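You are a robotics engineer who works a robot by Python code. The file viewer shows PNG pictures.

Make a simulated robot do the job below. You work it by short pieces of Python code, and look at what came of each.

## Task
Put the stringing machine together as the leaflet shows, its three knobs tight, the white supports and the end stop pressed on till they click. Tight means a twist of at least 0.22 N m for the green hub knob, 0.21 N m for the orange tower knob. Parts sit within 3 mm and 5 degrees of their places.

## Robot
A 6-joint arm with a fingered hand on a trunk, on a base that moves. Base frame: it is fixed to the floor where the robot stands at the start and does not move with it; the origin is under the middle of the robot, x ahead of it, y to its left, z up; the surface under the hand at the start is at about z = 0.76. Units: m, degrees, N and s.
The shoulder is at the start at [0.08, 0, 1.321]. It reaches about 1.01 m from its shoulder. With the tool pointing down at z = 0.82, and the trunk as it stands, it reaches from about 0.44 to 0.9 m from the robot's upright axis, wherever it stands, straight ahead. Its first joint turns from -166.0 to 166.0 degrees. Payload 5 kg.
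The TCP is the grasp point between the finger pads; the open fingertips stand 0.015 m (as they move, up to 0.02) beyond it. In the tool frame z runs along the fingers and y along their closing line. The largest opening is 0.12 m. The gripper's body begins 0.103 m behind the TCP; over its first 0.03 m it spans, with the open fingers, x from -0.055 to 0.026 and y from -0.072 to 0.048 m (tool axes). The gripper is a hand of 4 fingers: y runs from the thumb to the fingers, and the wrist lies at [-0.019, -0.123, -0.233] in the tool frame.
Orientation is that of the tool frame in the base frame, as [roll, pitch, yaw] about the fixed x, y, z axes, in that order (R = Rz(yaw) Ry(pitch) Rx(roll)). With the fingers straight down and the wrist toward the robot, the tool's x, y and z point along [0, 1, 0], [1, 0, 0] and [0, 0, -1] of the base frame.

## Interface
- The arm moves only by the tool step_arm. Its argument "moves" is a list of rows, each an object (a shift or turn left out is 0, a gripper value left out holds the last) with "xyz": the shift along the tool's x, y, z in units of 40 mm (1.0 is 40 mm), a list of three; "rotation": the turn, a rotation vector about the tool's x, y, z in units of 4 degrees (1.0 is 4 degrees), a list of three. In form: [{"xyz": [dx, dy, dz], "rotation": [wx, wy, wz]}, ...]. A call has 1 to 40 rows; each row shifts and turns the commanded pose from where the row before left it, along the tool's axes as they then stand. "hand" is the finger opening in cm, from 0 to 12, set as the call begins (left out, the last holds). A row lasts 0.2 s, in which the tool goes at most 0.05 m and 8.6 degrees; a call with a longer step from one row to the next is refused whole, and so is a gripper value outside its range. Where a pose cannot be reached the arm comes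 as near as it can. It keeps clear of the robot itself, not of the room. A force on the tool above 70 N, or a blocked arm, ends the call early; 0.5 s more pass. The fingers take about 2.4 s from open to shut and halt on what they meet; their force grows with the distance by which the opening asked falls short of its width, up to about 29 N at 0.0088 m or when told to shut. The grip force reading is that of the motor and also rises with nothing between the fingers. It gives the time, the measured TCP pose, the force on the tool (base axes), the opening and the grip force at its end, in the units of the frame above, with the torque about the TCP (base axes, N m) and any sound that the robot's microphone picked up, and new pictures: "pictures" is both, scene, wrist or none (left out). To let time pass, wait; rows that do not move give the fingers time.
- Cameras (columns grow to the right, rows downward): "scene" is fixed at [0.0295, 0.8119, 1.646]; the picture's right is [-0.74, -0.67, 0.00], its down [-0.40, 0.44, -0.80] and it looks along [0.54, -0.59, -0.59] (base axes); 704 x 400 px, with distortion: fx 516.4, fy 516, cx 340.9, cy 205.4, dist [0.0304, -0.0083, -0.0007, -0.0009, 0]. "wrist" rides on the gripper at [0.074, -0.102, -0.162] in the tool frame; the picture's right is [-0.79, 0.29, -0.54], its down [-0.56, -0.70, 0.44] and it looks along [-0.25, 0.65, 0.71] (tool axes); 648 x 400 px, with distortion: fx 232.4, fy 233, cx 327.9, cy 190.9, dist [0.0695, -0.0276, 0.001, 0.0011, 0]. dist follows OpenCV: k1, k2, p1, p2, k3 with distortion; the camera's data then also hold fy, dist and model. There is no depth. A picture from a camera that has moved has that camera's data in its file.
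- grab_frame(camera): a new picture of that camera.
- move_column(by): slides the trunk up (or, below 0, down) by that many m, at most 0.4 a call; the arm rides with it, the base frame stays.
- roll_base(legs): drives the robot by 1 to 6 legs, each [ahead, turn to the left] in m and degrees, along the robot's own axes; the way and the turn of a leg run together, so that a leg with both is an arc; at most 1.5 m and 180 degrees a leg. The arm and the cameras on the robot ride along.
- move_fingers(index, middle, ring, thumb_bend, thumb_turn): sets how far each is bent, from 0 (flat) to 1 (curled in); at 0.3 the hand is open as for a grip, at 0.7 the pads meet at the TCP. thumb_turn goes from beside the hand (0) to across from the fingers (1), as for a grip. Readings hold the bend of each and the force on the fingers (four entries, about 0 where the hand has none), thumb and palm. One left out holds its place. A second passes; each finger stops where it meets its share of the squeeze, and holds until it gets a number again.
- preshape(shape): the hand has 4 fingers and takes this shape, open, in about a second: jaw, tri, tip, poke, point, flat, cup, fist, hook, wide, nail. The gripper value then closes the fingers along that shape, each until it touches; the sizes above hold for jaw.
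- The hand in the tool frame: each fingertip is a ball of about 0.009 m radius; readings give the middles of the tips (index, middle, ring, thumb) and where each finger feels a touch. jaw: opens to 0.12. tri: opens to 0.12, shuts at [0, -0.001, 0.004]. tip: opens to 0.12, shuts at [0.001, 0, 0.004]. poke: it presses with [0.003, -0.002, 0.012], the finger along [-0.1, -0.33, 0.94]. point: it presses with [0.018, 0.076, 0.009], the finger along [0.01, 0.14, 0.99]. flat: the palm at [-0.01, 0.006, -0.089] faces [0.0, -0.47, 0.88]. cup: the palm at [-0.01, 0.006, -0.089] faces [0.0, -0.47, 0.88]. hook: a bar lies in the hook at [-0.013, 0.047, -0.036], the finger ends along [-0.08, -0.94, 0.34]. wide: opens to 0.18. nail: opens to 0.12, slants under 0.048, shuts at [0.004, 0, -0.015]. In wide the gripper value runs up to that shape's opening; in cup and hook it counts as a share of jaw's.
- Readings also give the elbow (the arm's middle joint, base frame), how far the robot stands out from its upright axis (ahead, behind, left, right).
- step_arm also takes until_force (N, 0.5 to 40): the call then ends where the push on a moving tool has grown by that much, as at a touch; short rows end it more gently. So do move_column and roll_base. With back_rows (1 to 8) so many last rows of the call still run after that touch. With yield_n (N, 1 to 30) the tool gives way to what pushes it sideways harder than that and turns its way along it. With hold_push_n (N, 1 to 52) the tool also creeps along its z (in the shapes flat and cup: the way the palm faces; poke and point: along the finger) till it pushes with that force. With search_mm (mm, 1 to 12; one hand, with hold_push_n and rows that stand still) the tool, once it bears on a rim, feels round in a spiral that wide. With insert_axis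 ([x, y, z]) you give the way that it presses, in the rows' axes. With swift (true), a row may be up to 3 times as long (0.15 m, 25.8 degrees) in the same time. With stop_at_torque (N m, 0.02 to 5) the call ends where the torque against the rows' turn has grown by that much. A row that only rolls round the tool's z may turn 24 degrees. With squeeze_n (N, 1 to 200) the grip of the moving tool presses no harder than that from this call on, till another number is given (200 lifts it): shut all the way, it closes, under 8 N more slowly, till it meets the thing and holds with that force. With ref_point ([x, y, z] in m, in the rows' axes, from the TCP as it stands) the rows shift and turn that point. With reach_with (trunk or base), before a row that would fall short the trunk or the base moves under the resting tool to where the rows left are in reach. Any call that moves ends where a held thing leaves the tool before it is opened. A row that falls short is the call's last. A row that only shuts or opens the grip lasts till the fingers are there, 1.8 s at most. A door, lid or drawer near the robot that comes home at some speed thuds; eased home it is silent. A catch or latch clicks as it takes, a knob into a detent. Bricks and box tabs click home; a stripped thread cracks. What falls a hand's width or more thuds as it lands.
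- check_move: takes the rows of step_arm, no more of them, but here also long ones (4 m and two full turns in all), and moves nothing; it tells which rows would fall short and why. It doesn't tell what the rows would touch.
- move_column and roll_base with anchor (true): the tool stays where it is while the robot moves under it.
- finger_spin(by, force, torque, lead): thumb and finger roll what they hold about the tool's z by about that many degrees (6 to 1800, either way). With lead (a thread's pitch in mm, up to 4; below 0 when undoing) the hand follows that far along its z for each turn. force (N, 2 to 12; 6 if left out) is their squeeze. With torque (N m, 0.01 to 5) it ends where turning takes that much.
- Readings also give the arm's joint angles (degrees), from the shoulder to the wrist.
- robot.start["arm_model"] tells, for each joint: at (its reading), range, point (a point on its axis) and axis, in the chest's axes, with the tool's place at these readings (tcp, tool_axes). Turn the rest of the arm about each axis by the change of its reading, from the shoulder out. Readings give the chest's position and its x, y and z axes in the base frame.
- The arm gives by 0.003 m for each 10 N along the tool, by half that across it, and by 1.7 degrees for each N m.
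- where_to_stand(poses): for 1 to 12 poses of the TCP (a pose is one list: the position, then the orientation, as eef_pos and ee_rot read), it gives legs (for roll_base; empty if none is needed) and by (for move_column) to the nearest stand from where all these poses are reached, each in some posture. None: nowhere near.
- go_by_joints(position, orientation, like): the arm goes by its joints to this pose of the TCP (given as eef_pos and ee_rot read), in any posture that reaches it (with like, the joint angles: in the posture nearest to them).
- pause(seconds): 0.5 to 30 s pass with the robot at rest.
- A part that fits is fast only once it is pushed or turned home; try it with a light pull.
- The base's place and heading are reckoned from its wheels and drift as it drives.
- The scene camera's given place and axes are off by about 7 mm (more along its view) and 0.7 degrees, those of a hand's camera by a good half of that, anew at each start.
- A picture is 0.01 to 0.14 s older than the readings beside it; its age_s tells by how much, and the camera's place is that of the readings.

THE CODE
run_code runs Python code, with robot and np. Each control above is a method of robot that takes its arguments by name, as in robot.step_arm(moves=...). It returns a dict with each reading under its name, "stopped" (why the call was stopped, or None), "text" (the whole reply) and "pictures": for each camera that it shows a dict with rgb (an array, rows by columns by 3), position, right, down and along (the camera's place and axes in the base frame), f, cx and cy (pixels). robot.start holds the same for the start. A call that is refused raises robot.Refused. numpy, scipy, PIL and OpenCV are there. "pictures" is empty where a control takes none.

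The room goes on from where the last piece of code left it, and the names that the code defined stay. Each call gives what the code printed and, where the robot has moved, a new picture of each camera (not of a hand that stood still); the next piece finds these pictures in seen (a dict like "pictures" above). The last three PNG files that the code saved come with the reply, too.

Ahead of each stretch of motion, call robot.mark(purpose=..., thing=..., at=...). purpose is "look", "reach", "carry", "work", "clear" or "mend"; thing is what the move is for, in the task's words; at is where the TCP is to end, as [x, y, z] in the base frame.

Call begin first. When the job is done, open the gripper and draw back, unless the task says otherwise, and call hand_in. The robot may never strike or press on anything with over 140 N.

Request:
begin()

```text
The code runs in /workdir/runs/start0.
t: 0.0
eef_pos: [0.5336, -0.2643, 1.0037]
ee_rot: [179.9, 0.0, 90.0]
wrist_force: [0.3, 0.0, 0.0]
wrist_torque: [0.0, -0.01, 0.01]
width: 0.1198
finger_force: 0.1
shape: jaw
bend: [0.3, 0.3, 0.3, 0.3, 0.97]
finger forces: [0.0, 0.0, 0.1, 0.1, 0.0, 0.1]
fingertips: [[0.0076, 0.0678, 0.0048], [-0.0133, 0.0697, 0.0052], [-0.0361, 0.0686, -0.0003], [0.0002, -0.0691, 0.0021]]
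joint angles: [40.7, 26.6, 0.0, 120.1, 25.5, -114.6, -23.2]
elbow: [0.2446, -0.1446, 0.973]
trunk travel left (down, up): [-0.6, 0.24]
robot x, y, heading: [-0.0004, 0.0039, 0.2]
stands out: [0.626, 0.296, 0.338, 0.338]
chest position: [0.0, -0.0005, 1.32]
chest axes: [[1.0, 0.0, -0.0001], [0.0, 1.0, 0.0001], [0.0001, -0.0001, 1.0]]
at 0 s; pictures: scene, wrist
```

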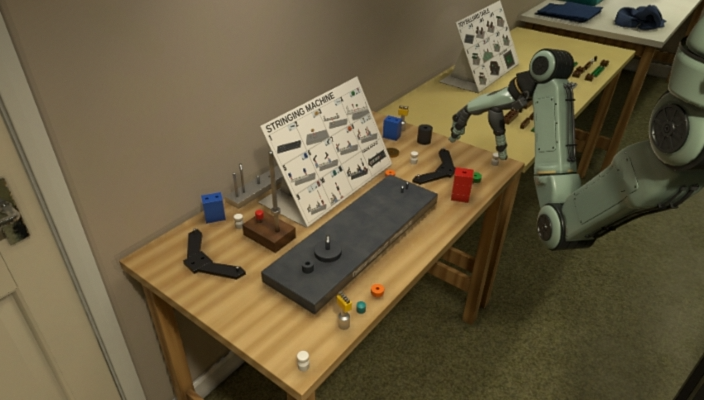

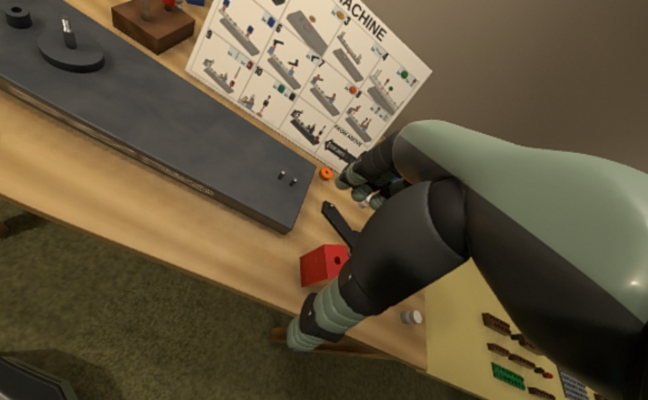

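```python
from PIL import Image
import cv2, json
print(robot.start.keys())
for k,v in robot.start.items():
    if k not in('pictures','text'): print(k,v)
P=robot.start['pictures']
for c in P:
    print(c,{k:v for k,v in P[c].items() if k!='rgb'})
def up(img,box,s,name):
    x0,y0,x1,y1=box
    im=Image.fromarray(img).crop(box).resize((int((x1-x0)*s),int((y1-y0)*s)),Image.BICUBIC); im.save(name)
up(P['scene']['rgb'],(240,60,420,240),6,'a.png')
up(P['scene']['rgb'],(110,140,420,400),4,'b.png')
up(P['scene']['rgb'],(350,80,540,240),6,'c.png')
```

```text
dict_keys(['stopped', 'text', 't', 'eef_pos', 'ee_rot', 'wrist_force', 'wrist_torque', 'width', 'finger_force', 'shape', 'bend', 'finger forces', 'fingertips', 'joint angles', 'elbow', 'trunk travel left (down, up)', 'robot x, y, heading', 'stands out', 'chest position', 'chest axes', 'pictures', 'arm_model'])
stopped None
t 0.0
eef_pos [0.5336, -0.2643, 1.0037]
ee_rot [179.9, 0.0, 90.0]
wrist_force [0.3, 0.0, 0.0]
wrist_torque [0.0, -0.01, 0.01]
width 0.1198
finger_force 0.1
shape jaw
bend [0.3, 0.3, 0.3, 0.3, 0.97]
finger forces [0.0, 0.0, 0.1, 0.1, 0.0, 0.1]
fingertips [[0.0076, 0.0678, 0.0048], [-0.0133, 0.0697, 0.0052], [-0.0361, 0.0686, -0.0003], [0.0002, -0.0691, 0.0021]]
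joint angles [40.7, 26.6, 0.0, 120.1, 25.5, -114.6, -23.2]
elbow [0.2446, -0.1446, 0.973]
trunk travel left (down, up) [-0.6, 0.24]
robot x, y, heading [-0.0004, 0.0039, 0.2]
stands out [0.626, 0.296, 0.338, 0.338]
chest position [0.0, -0.0005, 1.32]
chest axes [[1.0, 0.0, -0.0001], [0.0, 1.0, 0.0001], [0.0001, -0.0001, 1.0]]
arm_model {'at': [40.67, 26.6, 0.0, 120.09, 25.54, -114.63, -23.19], 'range': [[-164.0, 164.0], [-66.0, 124.0], [0.0, 0.0], [2.0, 147.0], [-164.0, 164.0], [-115.0, 115.0], [-172.0, 172.0]], 'point': [[0.0799, 0.0001, 0.1051], [0.0799, 0.0001, 0.0001], [0.1214, -0.0355, -0.1091], [0.2445, -0.1413, -0.3466], [0.3143, -0.2013, -0.2769], [0.4105, -0.284, -0.0837], [0.4527, -0.284, -0.1396]], 'axis': [[0.0001, -0.0001, -1.0], [-0.6517, -0.7585, 0.0], [0.0, 0.0, 0.0], [-0.6517, -0.7585, 0.0], [0.4164, -0.3578, 0.8358], [-0.3146, -0.9192, -0.2367], [0.6018, -0.0004, -0.7986]], 'slides': [False, False, False, False, False, False, False], 'tcp': [0.5335, -0.2646, -0.3167], 'tool_axes': [[0.0002, 1.0, -0.0003], [1.0, -0.0002, 0.0], [0.0, -0.0003, -1.0]]}
scene {'position': array([0.0295, 0.8119, 1.646 ]), 'right': array([-0.7393, -0.6734,  0.    ]), 'down': array([-0.3998,  0.4389, -0.8047]), 'along': array([ 0.5419, -0.5949, -0.5937]), 'f': 516.4, 'cx': 340.9, 'cy': 205.4, 'fy': 516.0, 'dist': array([ 0.0304, -0.0083, -0.0007, -0.0009,  0.    ]), 'model': 'radial', 'age_s': 0.081}
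wrist {'position': array([ 0.4314, -0.1898,  1.1654]), 'right': array([ 0.2871, -0.7894,  0.5426]), 'down': array([-0.7007, -0.5593, -0.443 ]), 'along': array([ 0.6531, -0.2529, -0.7137]), 'f': 232.4, 'cx': 327.9, 'cy': 190.9, 'fy': 233.0, 'dist': array([ 0.0695, -0.0276,  0.001 ,  0.0011,  0.    ]), 'model': 'radial', 'age_s': 0.024}
at 0 s; pictures: a.png, b.png, c.png
```

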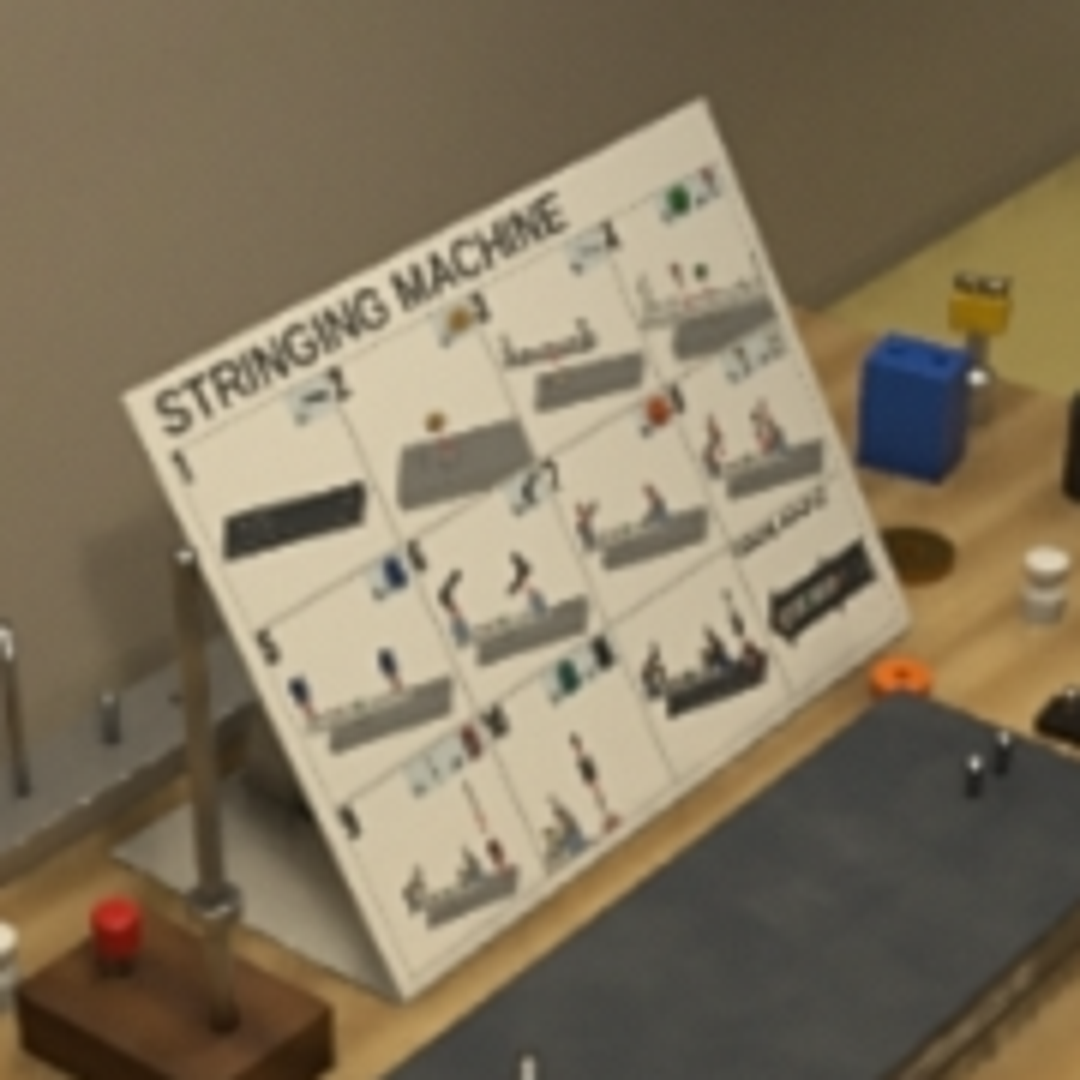

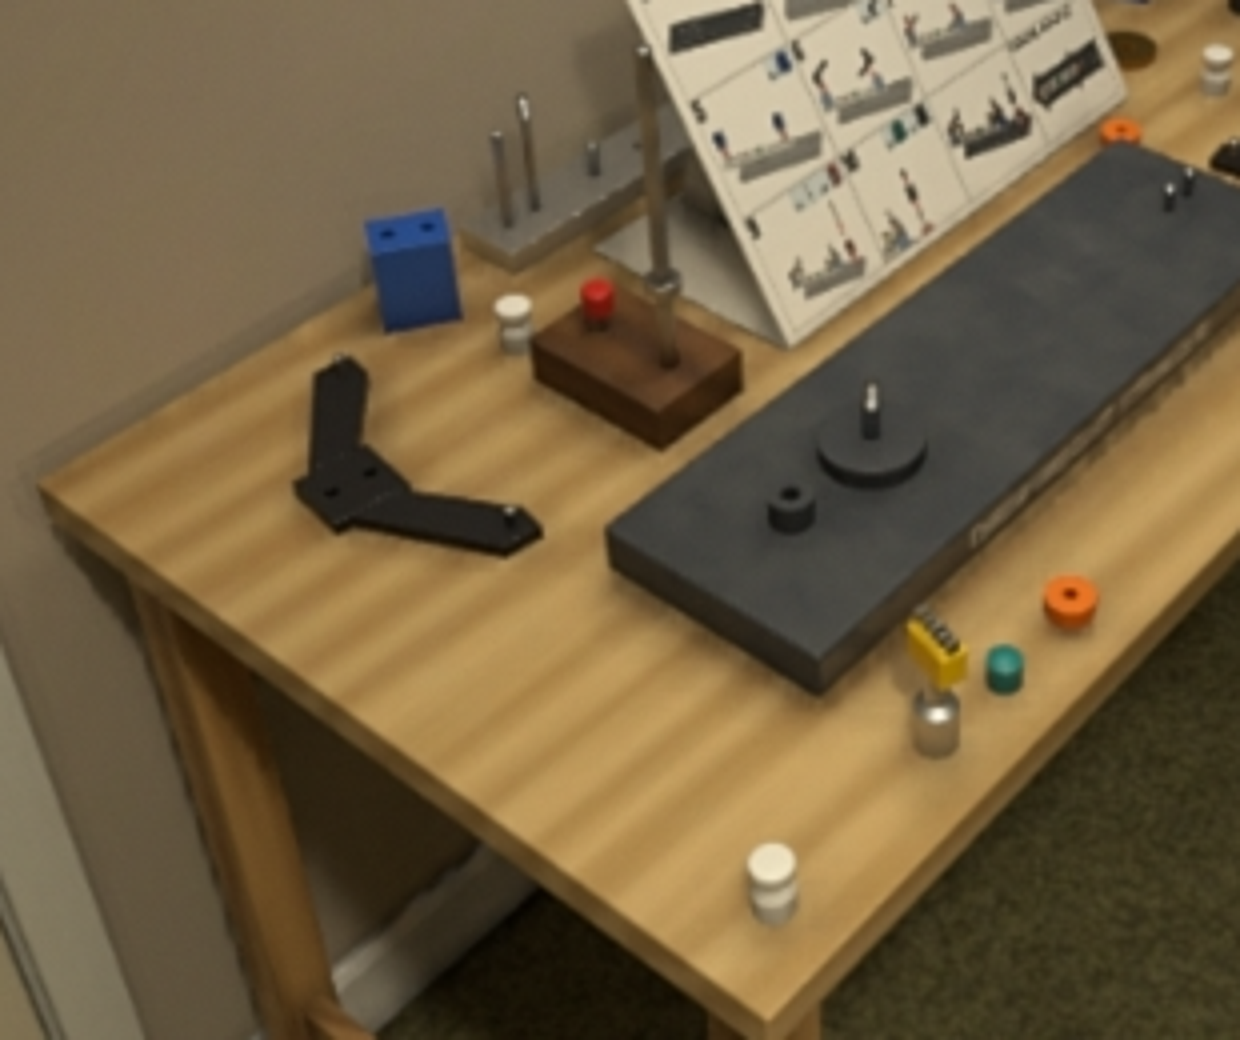

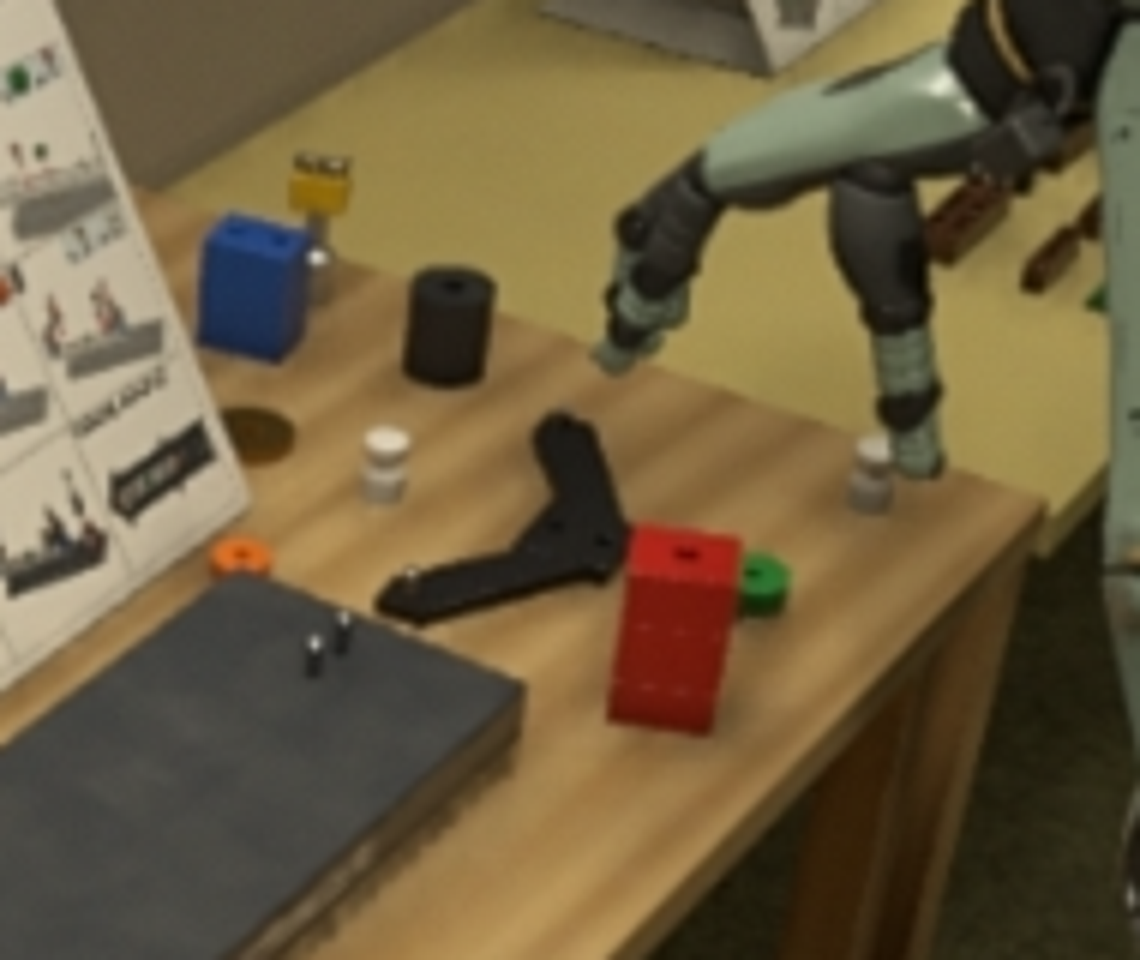

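```python
from scipy.spatial.transform import Rotation as Rot
from scipy.optimize import least_squares
np.set_printoptions(precision=4,suppress=True,linewidth=160)
def Kof(c): return np.array([[c['f'],0,c['cx']],[0,c['fy'],c['cy']],[0,0,1.]])
def Rc(c):
    M=np.array([c['right'],c['down'],c['along']],float)
    U,_,Vt=np.linalg.svd(M); return U@Vt
def proj(c,X):
    X=np.atleast_2d(np.array(X,float)); q=(X-c['position'])@Rc(c).T
    x=q[:,0]/q[:,2]; y=q[:,1]/q[:,2]; k1,k2,p1,p2,k3=c['dist']; r2=x*x+y*y
    d=1+k1*r2+k2*r2*r2+k3*r2**3
    xd=x*d+2*p1*x*y+p2*(r2+2*x*x); yd=y*d+p1*(r2+2*y*y)+2*p2*x*y
    uv=np.stack([c['f']*xd+c['cx'],c['fy']*yd+c['cy']],1)
    uv[(q[:,2]<=0)|(r2>3.3)]=-1e4
    return uv
def ray(c,uv):
    p=cv2.undistortPointsIter(np.array(uv,float).reshape(-1,1,2),Kof(c),np.array(c['dist'],float),None,None,(3,100,1e-9)).reshape(-1,2)
    d=np.c_[p,np.ones(len(p))]@Rc(c); d/=np.linalg.norm(d,axis=1)[:,None]
    return d if len(d)>1 else d[0]
def onz(c,uv,z):
    d=ray(c,uv); return c['position']+d*((z-c['position'][2])/d[...,2])[...,None] if d.ndim>1 else c['position']+d*(z-c['position'][2])/d[2]
def tri(obs):
    A=np.zeros((3,3));b=np.zeros(3)
    for c,uv in obs:
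        d=ray(c,uv);M=np.eye(3)-np.outer(d,d);A+=M;b+=M@c['position']
    X=np.linalg.solve(A,b)
    return X,[np.round(proj(c,X)[0]-uv,1) for c,uv in obs]
def planeview(c,O,U,V,W,H,img=None):
    u,v=np.meshgrid(np.arange(W),np.arange(H))
    X=np.array(O)+u.reshape(-1,1)*np.array(U)+v.reshape(-1,1)*np.array(V)
    uv=proj(c,X).astype(np.float32)
    return cv2.remap(c['rgb'] if img is None else img,uv[:,0].reshape(H,W),uv[:,1].reshape(H,W),cv2.INTER_CUBIC)
def crop(c,box,s,name,grid=True,gain=1.0,gamma=1.0):
    img=c['rgb'] if isinstance(c,dict) else c
    x0,y0,x1,y1=[int(round(b)) for b in box]
    im=np.array(Image.fromarray(img).crop((x0,y0,x1,y1)).resize((int((x1-x0)*s),int((y1-y0)*s)),Image.BICUBIC))
    if gain!=1 or gamma!=1: im=(np.clip((im/255.*gain),0,1)**gamma*255).astype(np.uint8)
    if grid:
        st=10 if s>=5 else 20
        for x in range((x0//st+1)*st,x1,st):
            X=int((x-x0+.5)*s); cv2.line(im,(X,0),(X,8),(0,255,255),1); cv2.putText(im,str(x),(X-12,20),0,.4,(0,255,255),1)
        for y in range((y0//st+1)*st,y1,st):
            Y=int((y-y0+.5)*s); cv2.line(im,(0,Y),(8,Y),(0,255,255),1); cv2.putText(im,str(y),(10,Y+4),0,.4,(0,255,255),1)
    if name: Image.fromarray(im).save(name)
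    return im
S0=P['scene'];W0=P['wrist']
crop(W0,(170,0,450,200),4.5,'a.png')
crop(W0,(0,0,220,130),5,'b.png')
crop(W0,(250,140,450,340),5,'c.png')
```

```text
at 0 s; pictures: a.png, b.png, c.png
```

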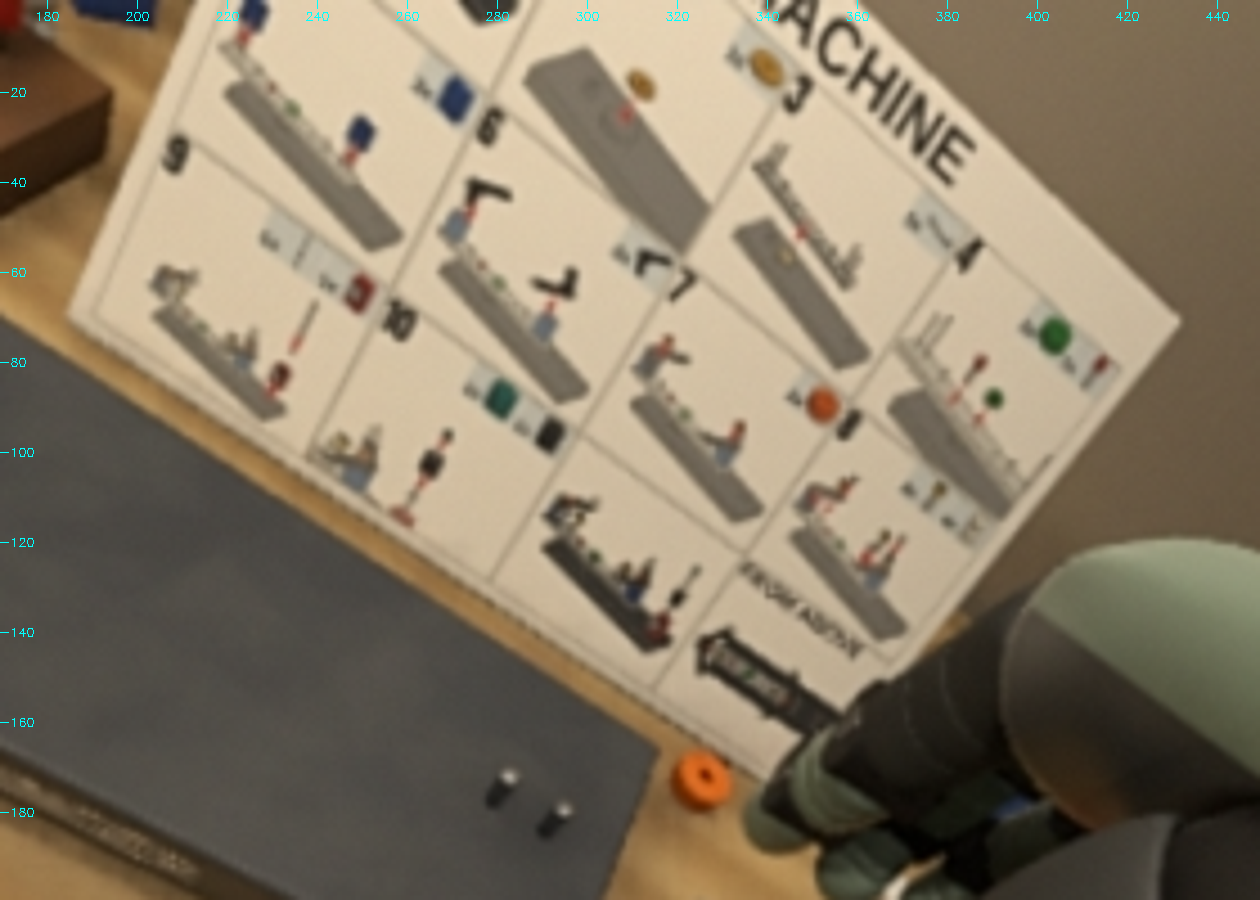

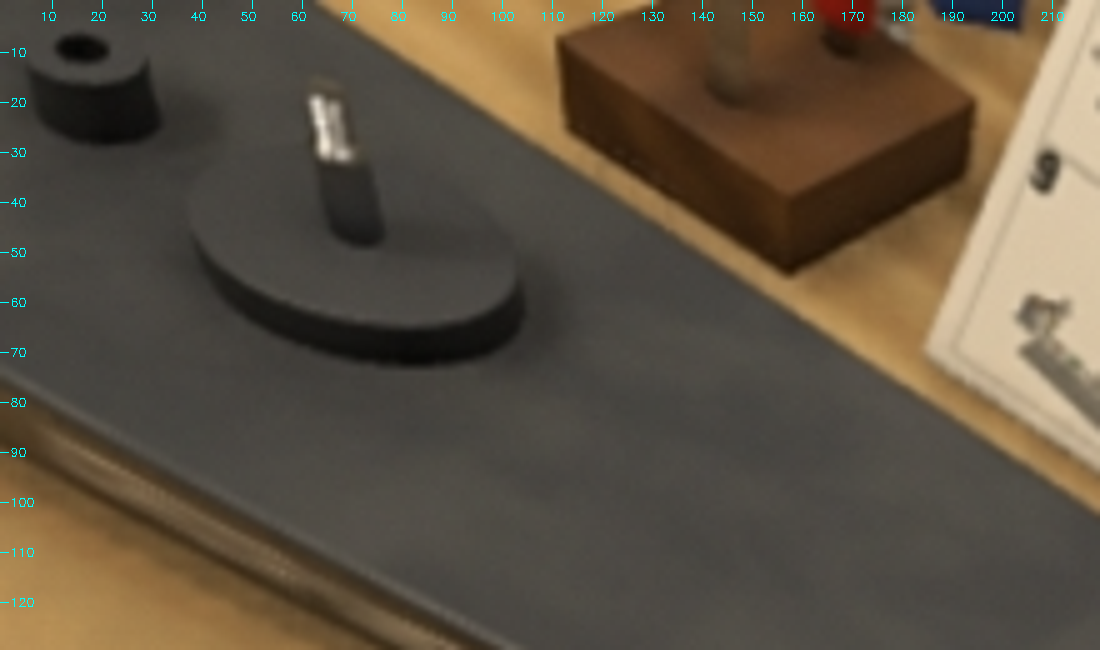

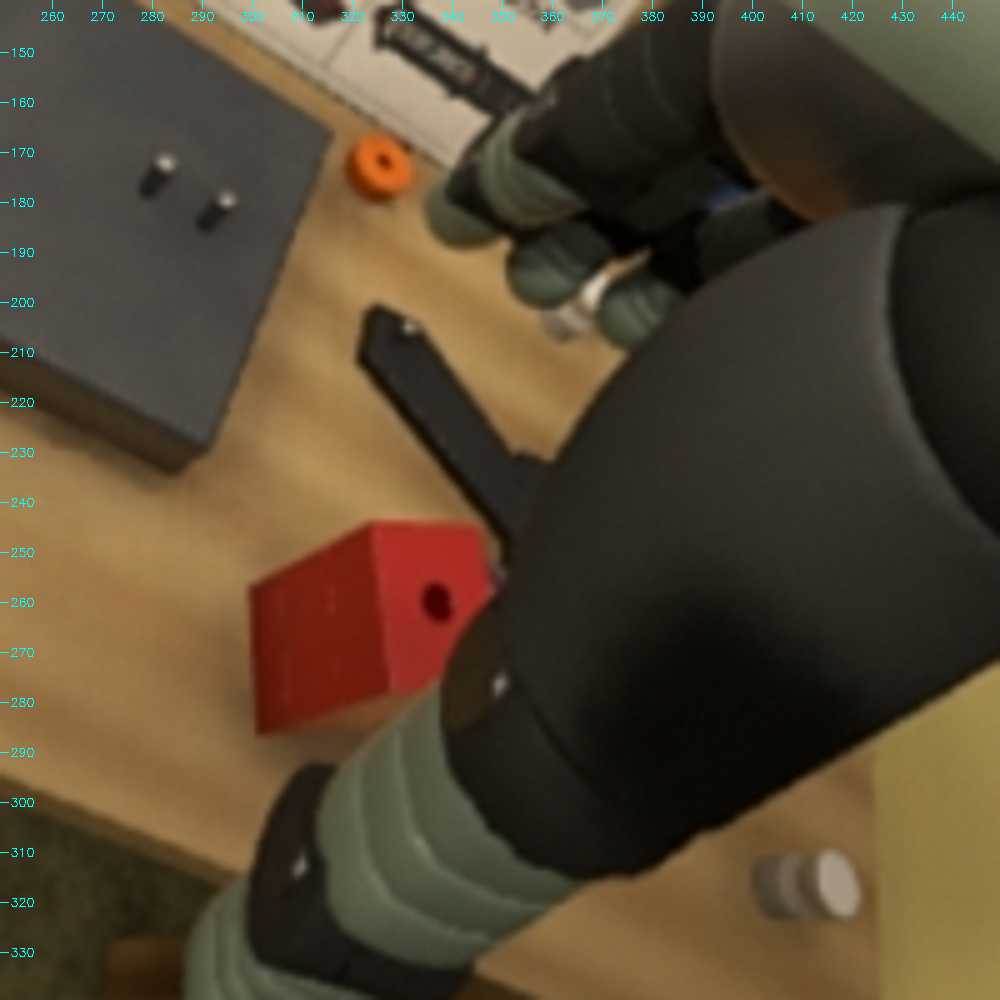

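```python
crop(S0,(170,140,330,300),7,'a.png')
crop(S0,(250,220,410,380),7,'b.png')
crop(S0,(360,90,530,220),7,'c.png')
```

```text
at 0 s; pictures: a.png, b.png, c.png
```

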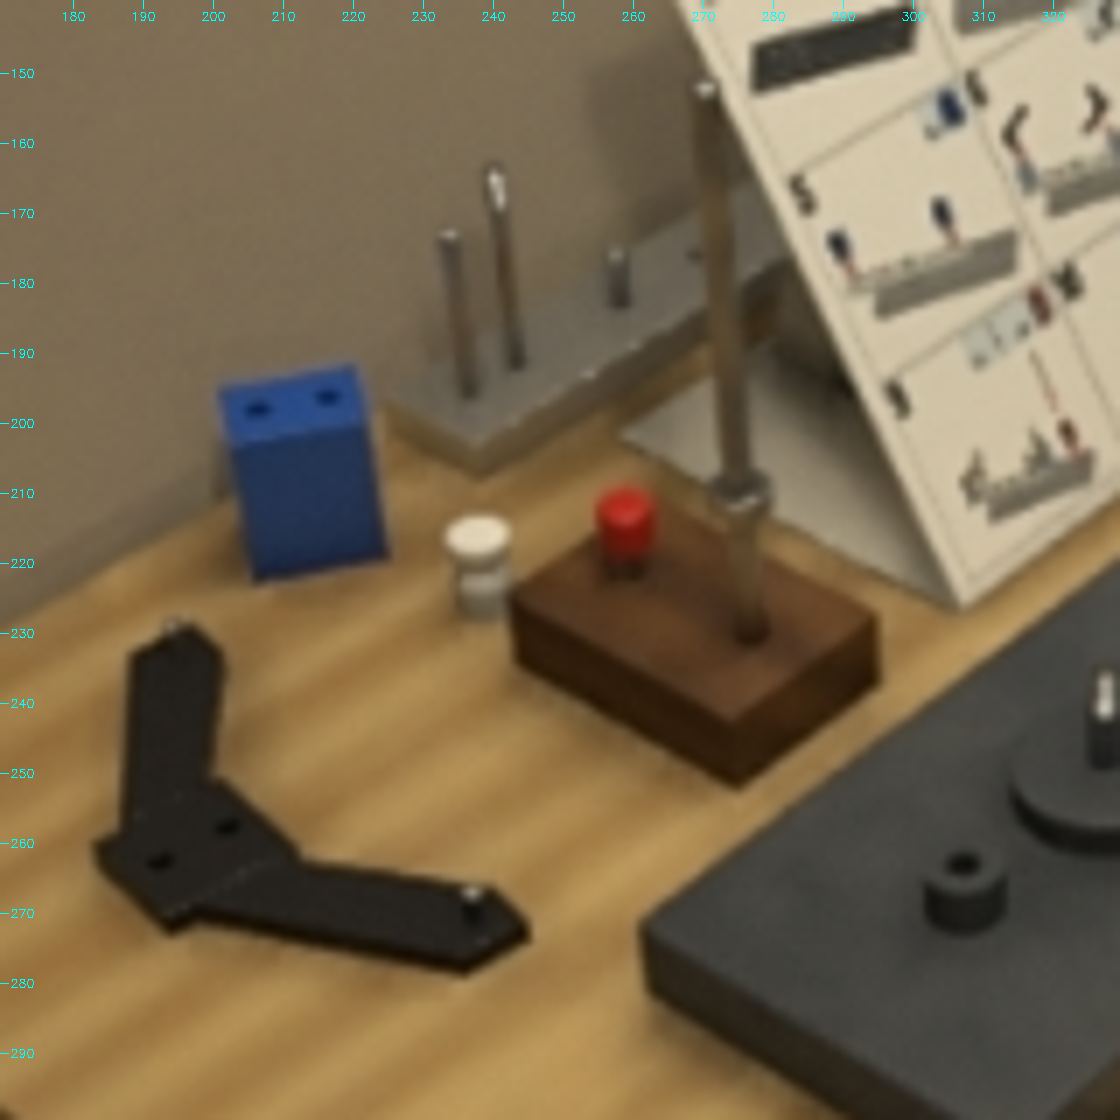

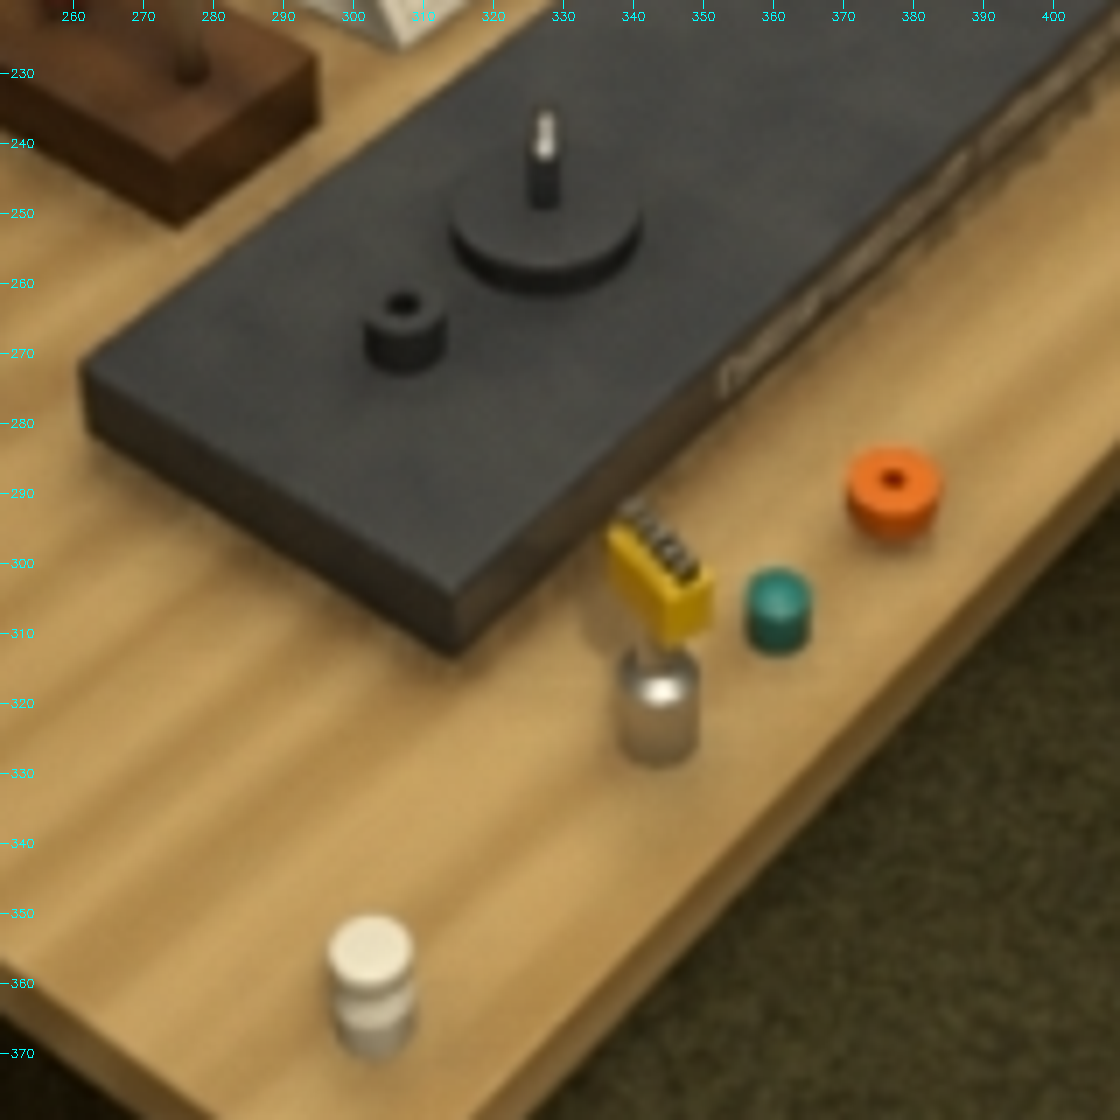

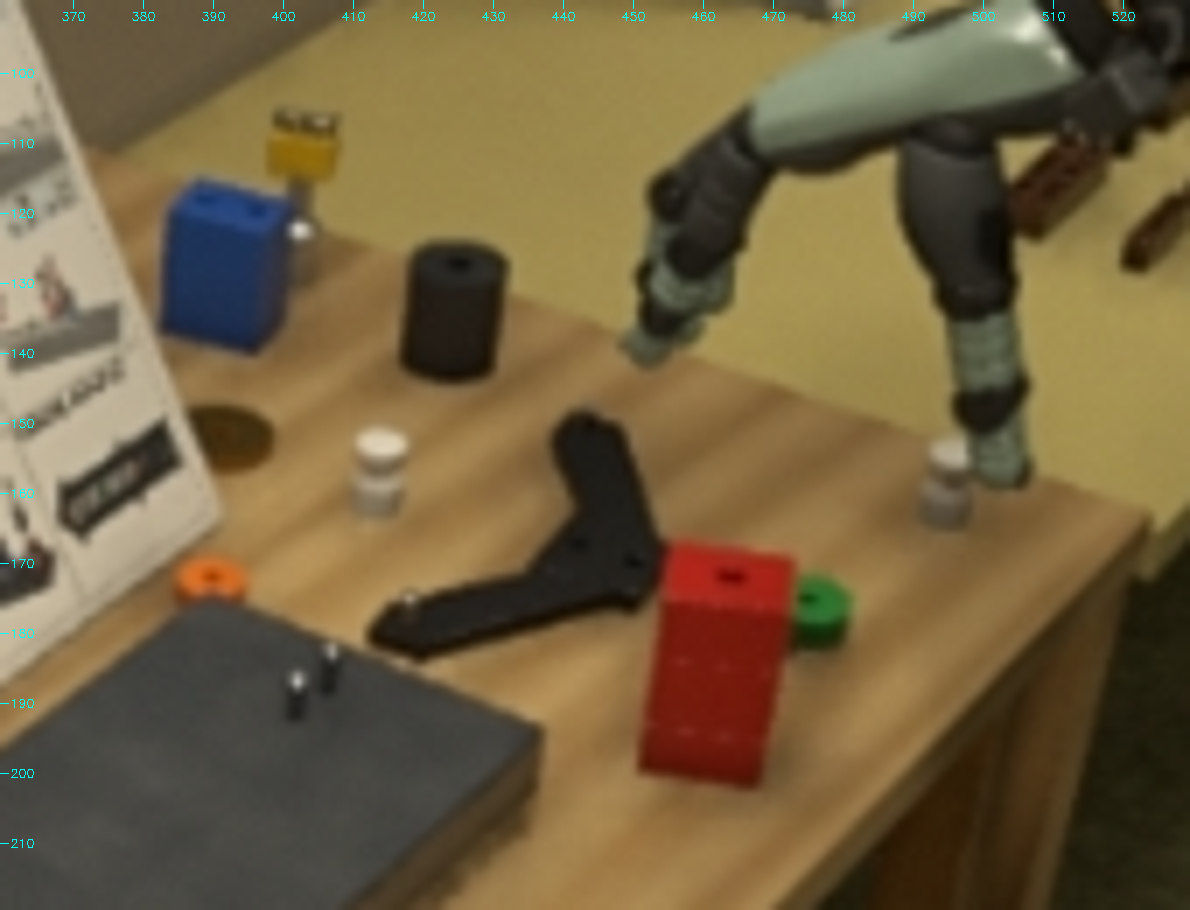

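```python
pairs={'socket':((307.3,263),(15.9,9.1)),'hubtip':((327.6,235),(64,16)),'hubfoot':((327.2,248.3),(71,46)),'pinA':((402,186.7),(282.6,172)),'pinB':((406.8,182.7),(294.7,179.5)),
'or1':((389.9,172),(326.2,171.6)),'redhole':((464,171.8),(336.9,260)),'armpin':((418,175.3),(331.5,204.8)),'w_r':((495.6,154.8),(416.6,316.3)),
'leafBL':((306.6,226.5),(184.5,69.5)),'leafTR':((357.3,75.8),(431.8,71)),'basecorner':((436.8,194.2),(291.5,229)),'rodfoot':((276.8,229.8),(145.7,17))}
for k,(a,b) in pairs.items():
    X,e=tri([(S0,a),(W0,b)]); print(k,X,e)
top=planeview(S0,(1.1,0.75,0.76),(0,-0.001,0),(-0.001,0,0),1500,750)
for y in np.arange(-0.7,0.75,0.1):
    u=int((0.75-y)*1000); cv2.line(top,(u,0),(u,12),(0,255,255)); cv2.putText(top,'%.1f'%y,(u-10,25),0,.45,(0,255,255))
for x in np.arange(0.4,1.1,0.1):
    v=int((1.1-x)*1000); cv2.line(top,(0,v),(12,v),(0,255,255)); cv2.putText(top,'%.1f'%x,(14,v+4),0,.45,(0,255,255))
Image.fromarray(top).save('a.png')
```

```text
socket [0.6897 0.2039 0.8183] [array([0. , 0.1]), array([ 0.1, -0.1])]
hubtip [0.695  0.1295 0.8562] [array([-0.3, -0.4]), array([-0.5,  0.7])]
hubfoot [0.6965 0.1291 0.8114] [array([0.1, 0.1]), array([ 0.1, -0.1])]
pinA [ 0.7278 -0.2144  0.8079] [array([-0.3, -0.5]), array([-0.5,  0.7])]
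pinB [ 0.7311 -0.2424  0.8062] [array([-0.3, -0.4]), array([-0.4,  0.6])]
or1 [ 0.8412 -0.3062  0.7673] [array([-0.5, -0.9]), array([-0.9,  1. ])]
redhole [ 0.6214 -0.3745  0.8261] [array([0.3, 0.3]), array([ 0.2, -0.7])]
armpin [ 0.7661 -0.3529  0.7641] [array([-0.4, -0.6]), array([-0.6,  0.8])]
w_r [ 0.6645 -0.6786  0.7314] [array([1.2, 0.4]), array([-0.2, -2. ])]
leafBL [0.8432 0.0593 0.7614] [array([-0.3, -0.6]), array([-0.5,  0.7])]
leafTR [ 1.0181 -0.3509  1.0264] [array([ 0.5, -2.4]), array([-3.6,  1.7])]
basecorner [ 0.6526 -0.2884  0.7765] [array([0.1, 0.1]), array([ 0.1, -0.2])]
rodfoot [0.8592 0.1506 0.7963] [array([-0.4, -0.7]), array([-0.7,  0.9])]
at 0 s; pictures: a.png
```

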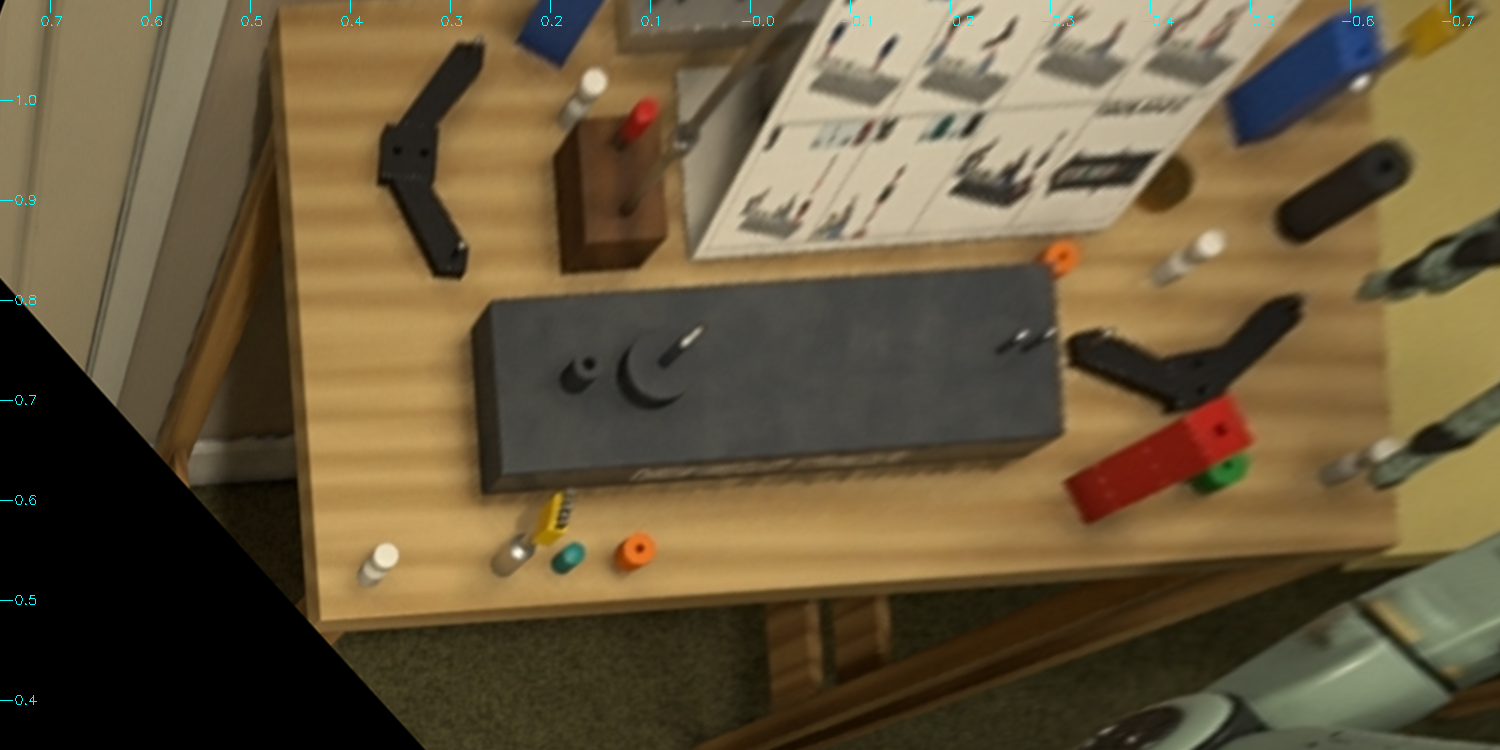

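```python
AM=robot.start['arm_model']
JI=[0,1,3,4,5,6]
q0=np.array(AM['at'])[JI]; RNG=np.array(AM['range'])[JI]
PT=np.array(AM['point'])[JI]; AX=np.array(AM['axis'])[JI]; AX/=np.linalg.norm(AX,axis=1)[:,None]
TA=np.array(AM['tool_axes']).T; U_,_,V_=np.linalg.svd(TA); TA=U_@V_; TP=np.array(AM['tcp'])
def rv(a): return cv2.Rodrigues(np.array(a,float))[0]
def fk(q,full=False):
    R=np.eye(3);t=np.zeros(3);pts=[];axs=[]
    for i in range(6):
        pts.append(R@PT[i]+t);axs.append(R@AX[i])
        Ri=rv(AX[i]*np.radians(q[i]-q0[i])); t=R@(PT[i]-Ri@PT[i])+t; R=R@Ri
    return (R@TP+t,R@TA,np.array(pts),np.array(axs)) if full else (R@TP+t,R@TA)
WR=TA.T@(PT[4]-TP); A7=TA.T@AX[5]; print('wrist in tool',WR,A7)
SH=PT[1]; L1=np.linalg.norm(PT[2]-SH); L2=np.linalg.norm(PT[4]-PT[2]); print(L1,L2)
u1=(PT[2]-SH)/L1;u2=(PT[4]-PT[2])/L2
bend0=np.degrees(np.arccos(u1@u2)); up0=np.degrees(np.arccos(-u1[2])); print(bend0,up0,np.degrees(np.arccos(AX[3]@AX[5])))
def wrap(a): return (a+180)%360-180
def ik(p,R,flip=-1):
    "p,R in chest frame; elbow-down; returns q or None"
    w=p+R@WR-SH; D=np.linalg.norm(w); c=(D*D-L1*L1-L2*L2)/(2*L1*L2)
    if abs(c)>1: return None
    b=np.arccos(c); q=np.zeros(6); q[0]=-np.degrees(np.arctan2(w[1],w[0]))
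    el=np.arctan2(np.hypot(w[0],w[1]),-w[2]); a=el-np.arctan2(L2*np.sin(b),L1+L2*np.cos(b))
    q[1]=q0[1]+np.degrees(a)-up0; q[2]=q0[2]+np.degrees(b)-bend0
    R3=np.eye(3)
    for i in range(3): R3=R3@rv(AX[i]*np.radians(q[i]-q0[i]))
    M=R3.T@R@TA.T
    a7=M@AX[5]; f=AX[3]; q[4]=flip*np.degrees(np.arccos(np.clip(f@a7,-1,1)))
    R5=rv(AX[4]*np.radians(q[4]-q0[4])); v=R5@AX[5]
    vp=v-f*(f@v); ap=a7-f*(f@a7); d4=np.arctan2(f@np.cross(vp,ap),vp@ap); q[3]=wrap(q0[3]+np.degrees(d4))
    R6=(rv(f*d4)@R5).T@M; q[5]=wrap(q0[5]+np.degrees(Rot.from_matrix(R6).as_rotvec()@AX[5]))
    return q
def margin(q): return -99 if q is None else float(np.min(np.minimum(q-RNG[:,0],RNG[:,1]-q)))
def Rz(a): return rv([0,0,np.radians(a)])
def Rx(a): return rv([np.radians(a),0,0])
def Ry(a): return rv([0,np.radians(a),0])
RD=np.array([[0,1,0],[1,0,0],[0,0,-1.]]).T
def Rdown(psi): return Rz(psi)@RD    # psi = heading of the tool's y (thumb -> fingers)
def ikb(p,R,st):
    bx,by,h,cz=st; Rb=Rz(h)
    return ik(Rb.T@(np.array(p)-[bx,by,cz]),Rb.T@R)
print(ikb([0.5336,-0.2643,1.0037],Rdown(0),(0,0,0,1.32)))
loc={'washer':(.92,-.41,.76),'hub':(.695,.13,.84),'barL':(1.07,.05,.77),'blueL':(1.06,.21,.8),'blueR':(.98,-.5,.8),'clampR':(1.02,-.6,.82),'armL':(.93,.34,.77),'armR':(.72,-.43,.77),'orF':(.545,.12,.77),'clampL':(.54,.24,.82),'wFL':(.52,.38,.78),'endL':(.68,.32,.9),'endR':(.71,-.06,.9),'head':(.73,-.23,.85),'rodtop':(.73,-.23,1.1),'red':(.6,-.34,.82),'weight':(.89,-.55,.8)}
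def yr(p,st):
    ok=[a for a in range(-180,180,5) if margin(ikb(p,Rdown(a),st))>2]
    return (min(ok),max(ok),len(ok)) if ok else None
for st in [(.15,-.1,0,1.32),(.25,-.1,0,1.2),(.25,-.1,0,1.32),(.25,-.1,0,1.5)]:
    print(st); print({k:yr(p,st) for k,p in loc.items()})
for z in (0.1,.2,.3): print(z,onz(W0,[(0,357),(35,368),(70,385),(78,399)],z))
print('legs',onz(S0,[(470,321)],0),onz(S0,[(120,262),(303,396),(523,163),(372,111)],.76))
print('bar',onz(S0,[(236.5,196),(243.3,191.5),(258,183),(269,176),(224,196),(238,203.5)],.772))
crop(S0,(400,150,704,400),4,'a.png',gamma=.7)
crop(S0,(100,250,400,400),4,'b.png',gamma=.7)
```

```text
wrist in tool [-0.0195 -0.123  -0.233 ] [-0.      0.6018  0.7986]
0.4090085695923742 0.34210480850172215
108.17541585356932 32.041990955205144 114.63012194957516
[  40.6446   26.6395  120.1146   25.5581 -114.69    -23.1359]
(0.15, -0.1, 0, 1.32)
{'washer': (-75, 10, 18), 'hub': (-50, 110, 33), 'barL': None, 'blueL': None, 'blueR': None, 'clampR': None, 'armL': None, 'armR': (-175, 85, 53), 'orF': (-45, 115, 33), 'clampL': (-25, 125, 31), 'wFL': (-180, 175, 48), 'endL': (-35, 135, 35), 'endR': (-50, 65, 24), 'head': (-85, 65, 31), 'rodtop': None, 'red': (-105, 40, 30), 'weight': (-70, -15, 12)}
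(0.25, -0.1, 0, 1.2)
{'washer': (-145, 70, 44), 'hub': (15, 50, 8), 'barL': (-65, 70, 28), 'blueL': (-40, 70, 23), 'blueR': (-110, 30, 29), 'clampR': (-65, -25, 9), 'armL': (-45, 100, 30), 'armR': (-100, 25, 26), 'orF': (80, 85, 2), 'clampL': (30, 85, 12), 'wFL': (10, 135, 26), 'endL': None, 'endR': None, 'head': None, 'rodtop': None, 'red': None, 'weight': (-135, 40, 36)}
(0.25, -0.1, 0, 1.32)
{'washer': (-125, 50, 36), 'hub': (-35, 100, 28), 'barL': (-45, 50, 20), 'blueL': (-20, 45, 14), 'blueR': (-90, 10, 21), 'clampR': None, 'armL': (-25, 80, 22), 'armR': (-130, 60, 39), 'orF': (-30, 120, 31), 'clampL': (-10, 130, 29), 'wFL': (-20, 165, 38), 'endL': (-15, 120, 28), 'endR': (-40, 50, 19), 'head': (-80, 45, 26), 'rodtop': None, 'red': (-105, 25, 27), 'weight': (-120, 25, 30)}
(0.25, -0.1, 0, 1.5)
{'washer': (-55, -15, 9), 'hub': (-85, 160, 50), 'barL': None, 'blueL': None, 'blueR': None, 'clampR': None, 'armL': None, 'armR': (-155, 55, 43), 'orF': (-180, 175, 57), 'clampL': (-180, 175, 51), 'wFL': (-50, 165, 44), 'endL': (-180, 175, 59), 'endR': (-85, 100, 38), 'head': (-130, 100, 47), 'rodtop': (-60, 20, 17), 'red': (-155, 80, 48), 'weight': None}
0.1 [[ 0.2823  0.0868  0.1   ]
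 [ 0.2949  0.0009  0.1   ]
 [ 0.2908 -0.0958  0.1   ]
 [ 0.2712 -0.1338  0.1   ]]
0.2 [[ 0.2963  0.0609  0.2   ]
 [ 0.3077 -0.017   0.2   ]
 [ 0.304  -0.1046  0.2   ]
 [ 0.2862 -0.139   0.2   ]]
0.3 [[ 0.3103  0.0349  0.3   ]
 [ 0.3205 -0.0349  0.3   ]
 [ 0.3172 -0.1134  0.3   ]
 [ 0.3012 -0.1443  0.3   ]]
legs [ 0.5999 -0.6026  0.    ] [[ 1.0857  0.4728  0.76  ]
 [ 0.4762  0.4294  0.76  ]
 [ 0.5577 -0.6443  0.76  ]
 [ 1.161  -0.6075  0.76  ]]
bar [[ 1.0835  0.1071  0.772 ]
 [ 1.0869  0.0791  0.772 ]
 [ 1.0895  0.0206  0.772 ]
 [ 1.0942 -0.0275  0.772 ]
 [ 1.1103  0.1316  0.772 ]
 [ 1.0509  0.1276  0.772 ]]
at 0 s; pictures: a.png, b.png
```

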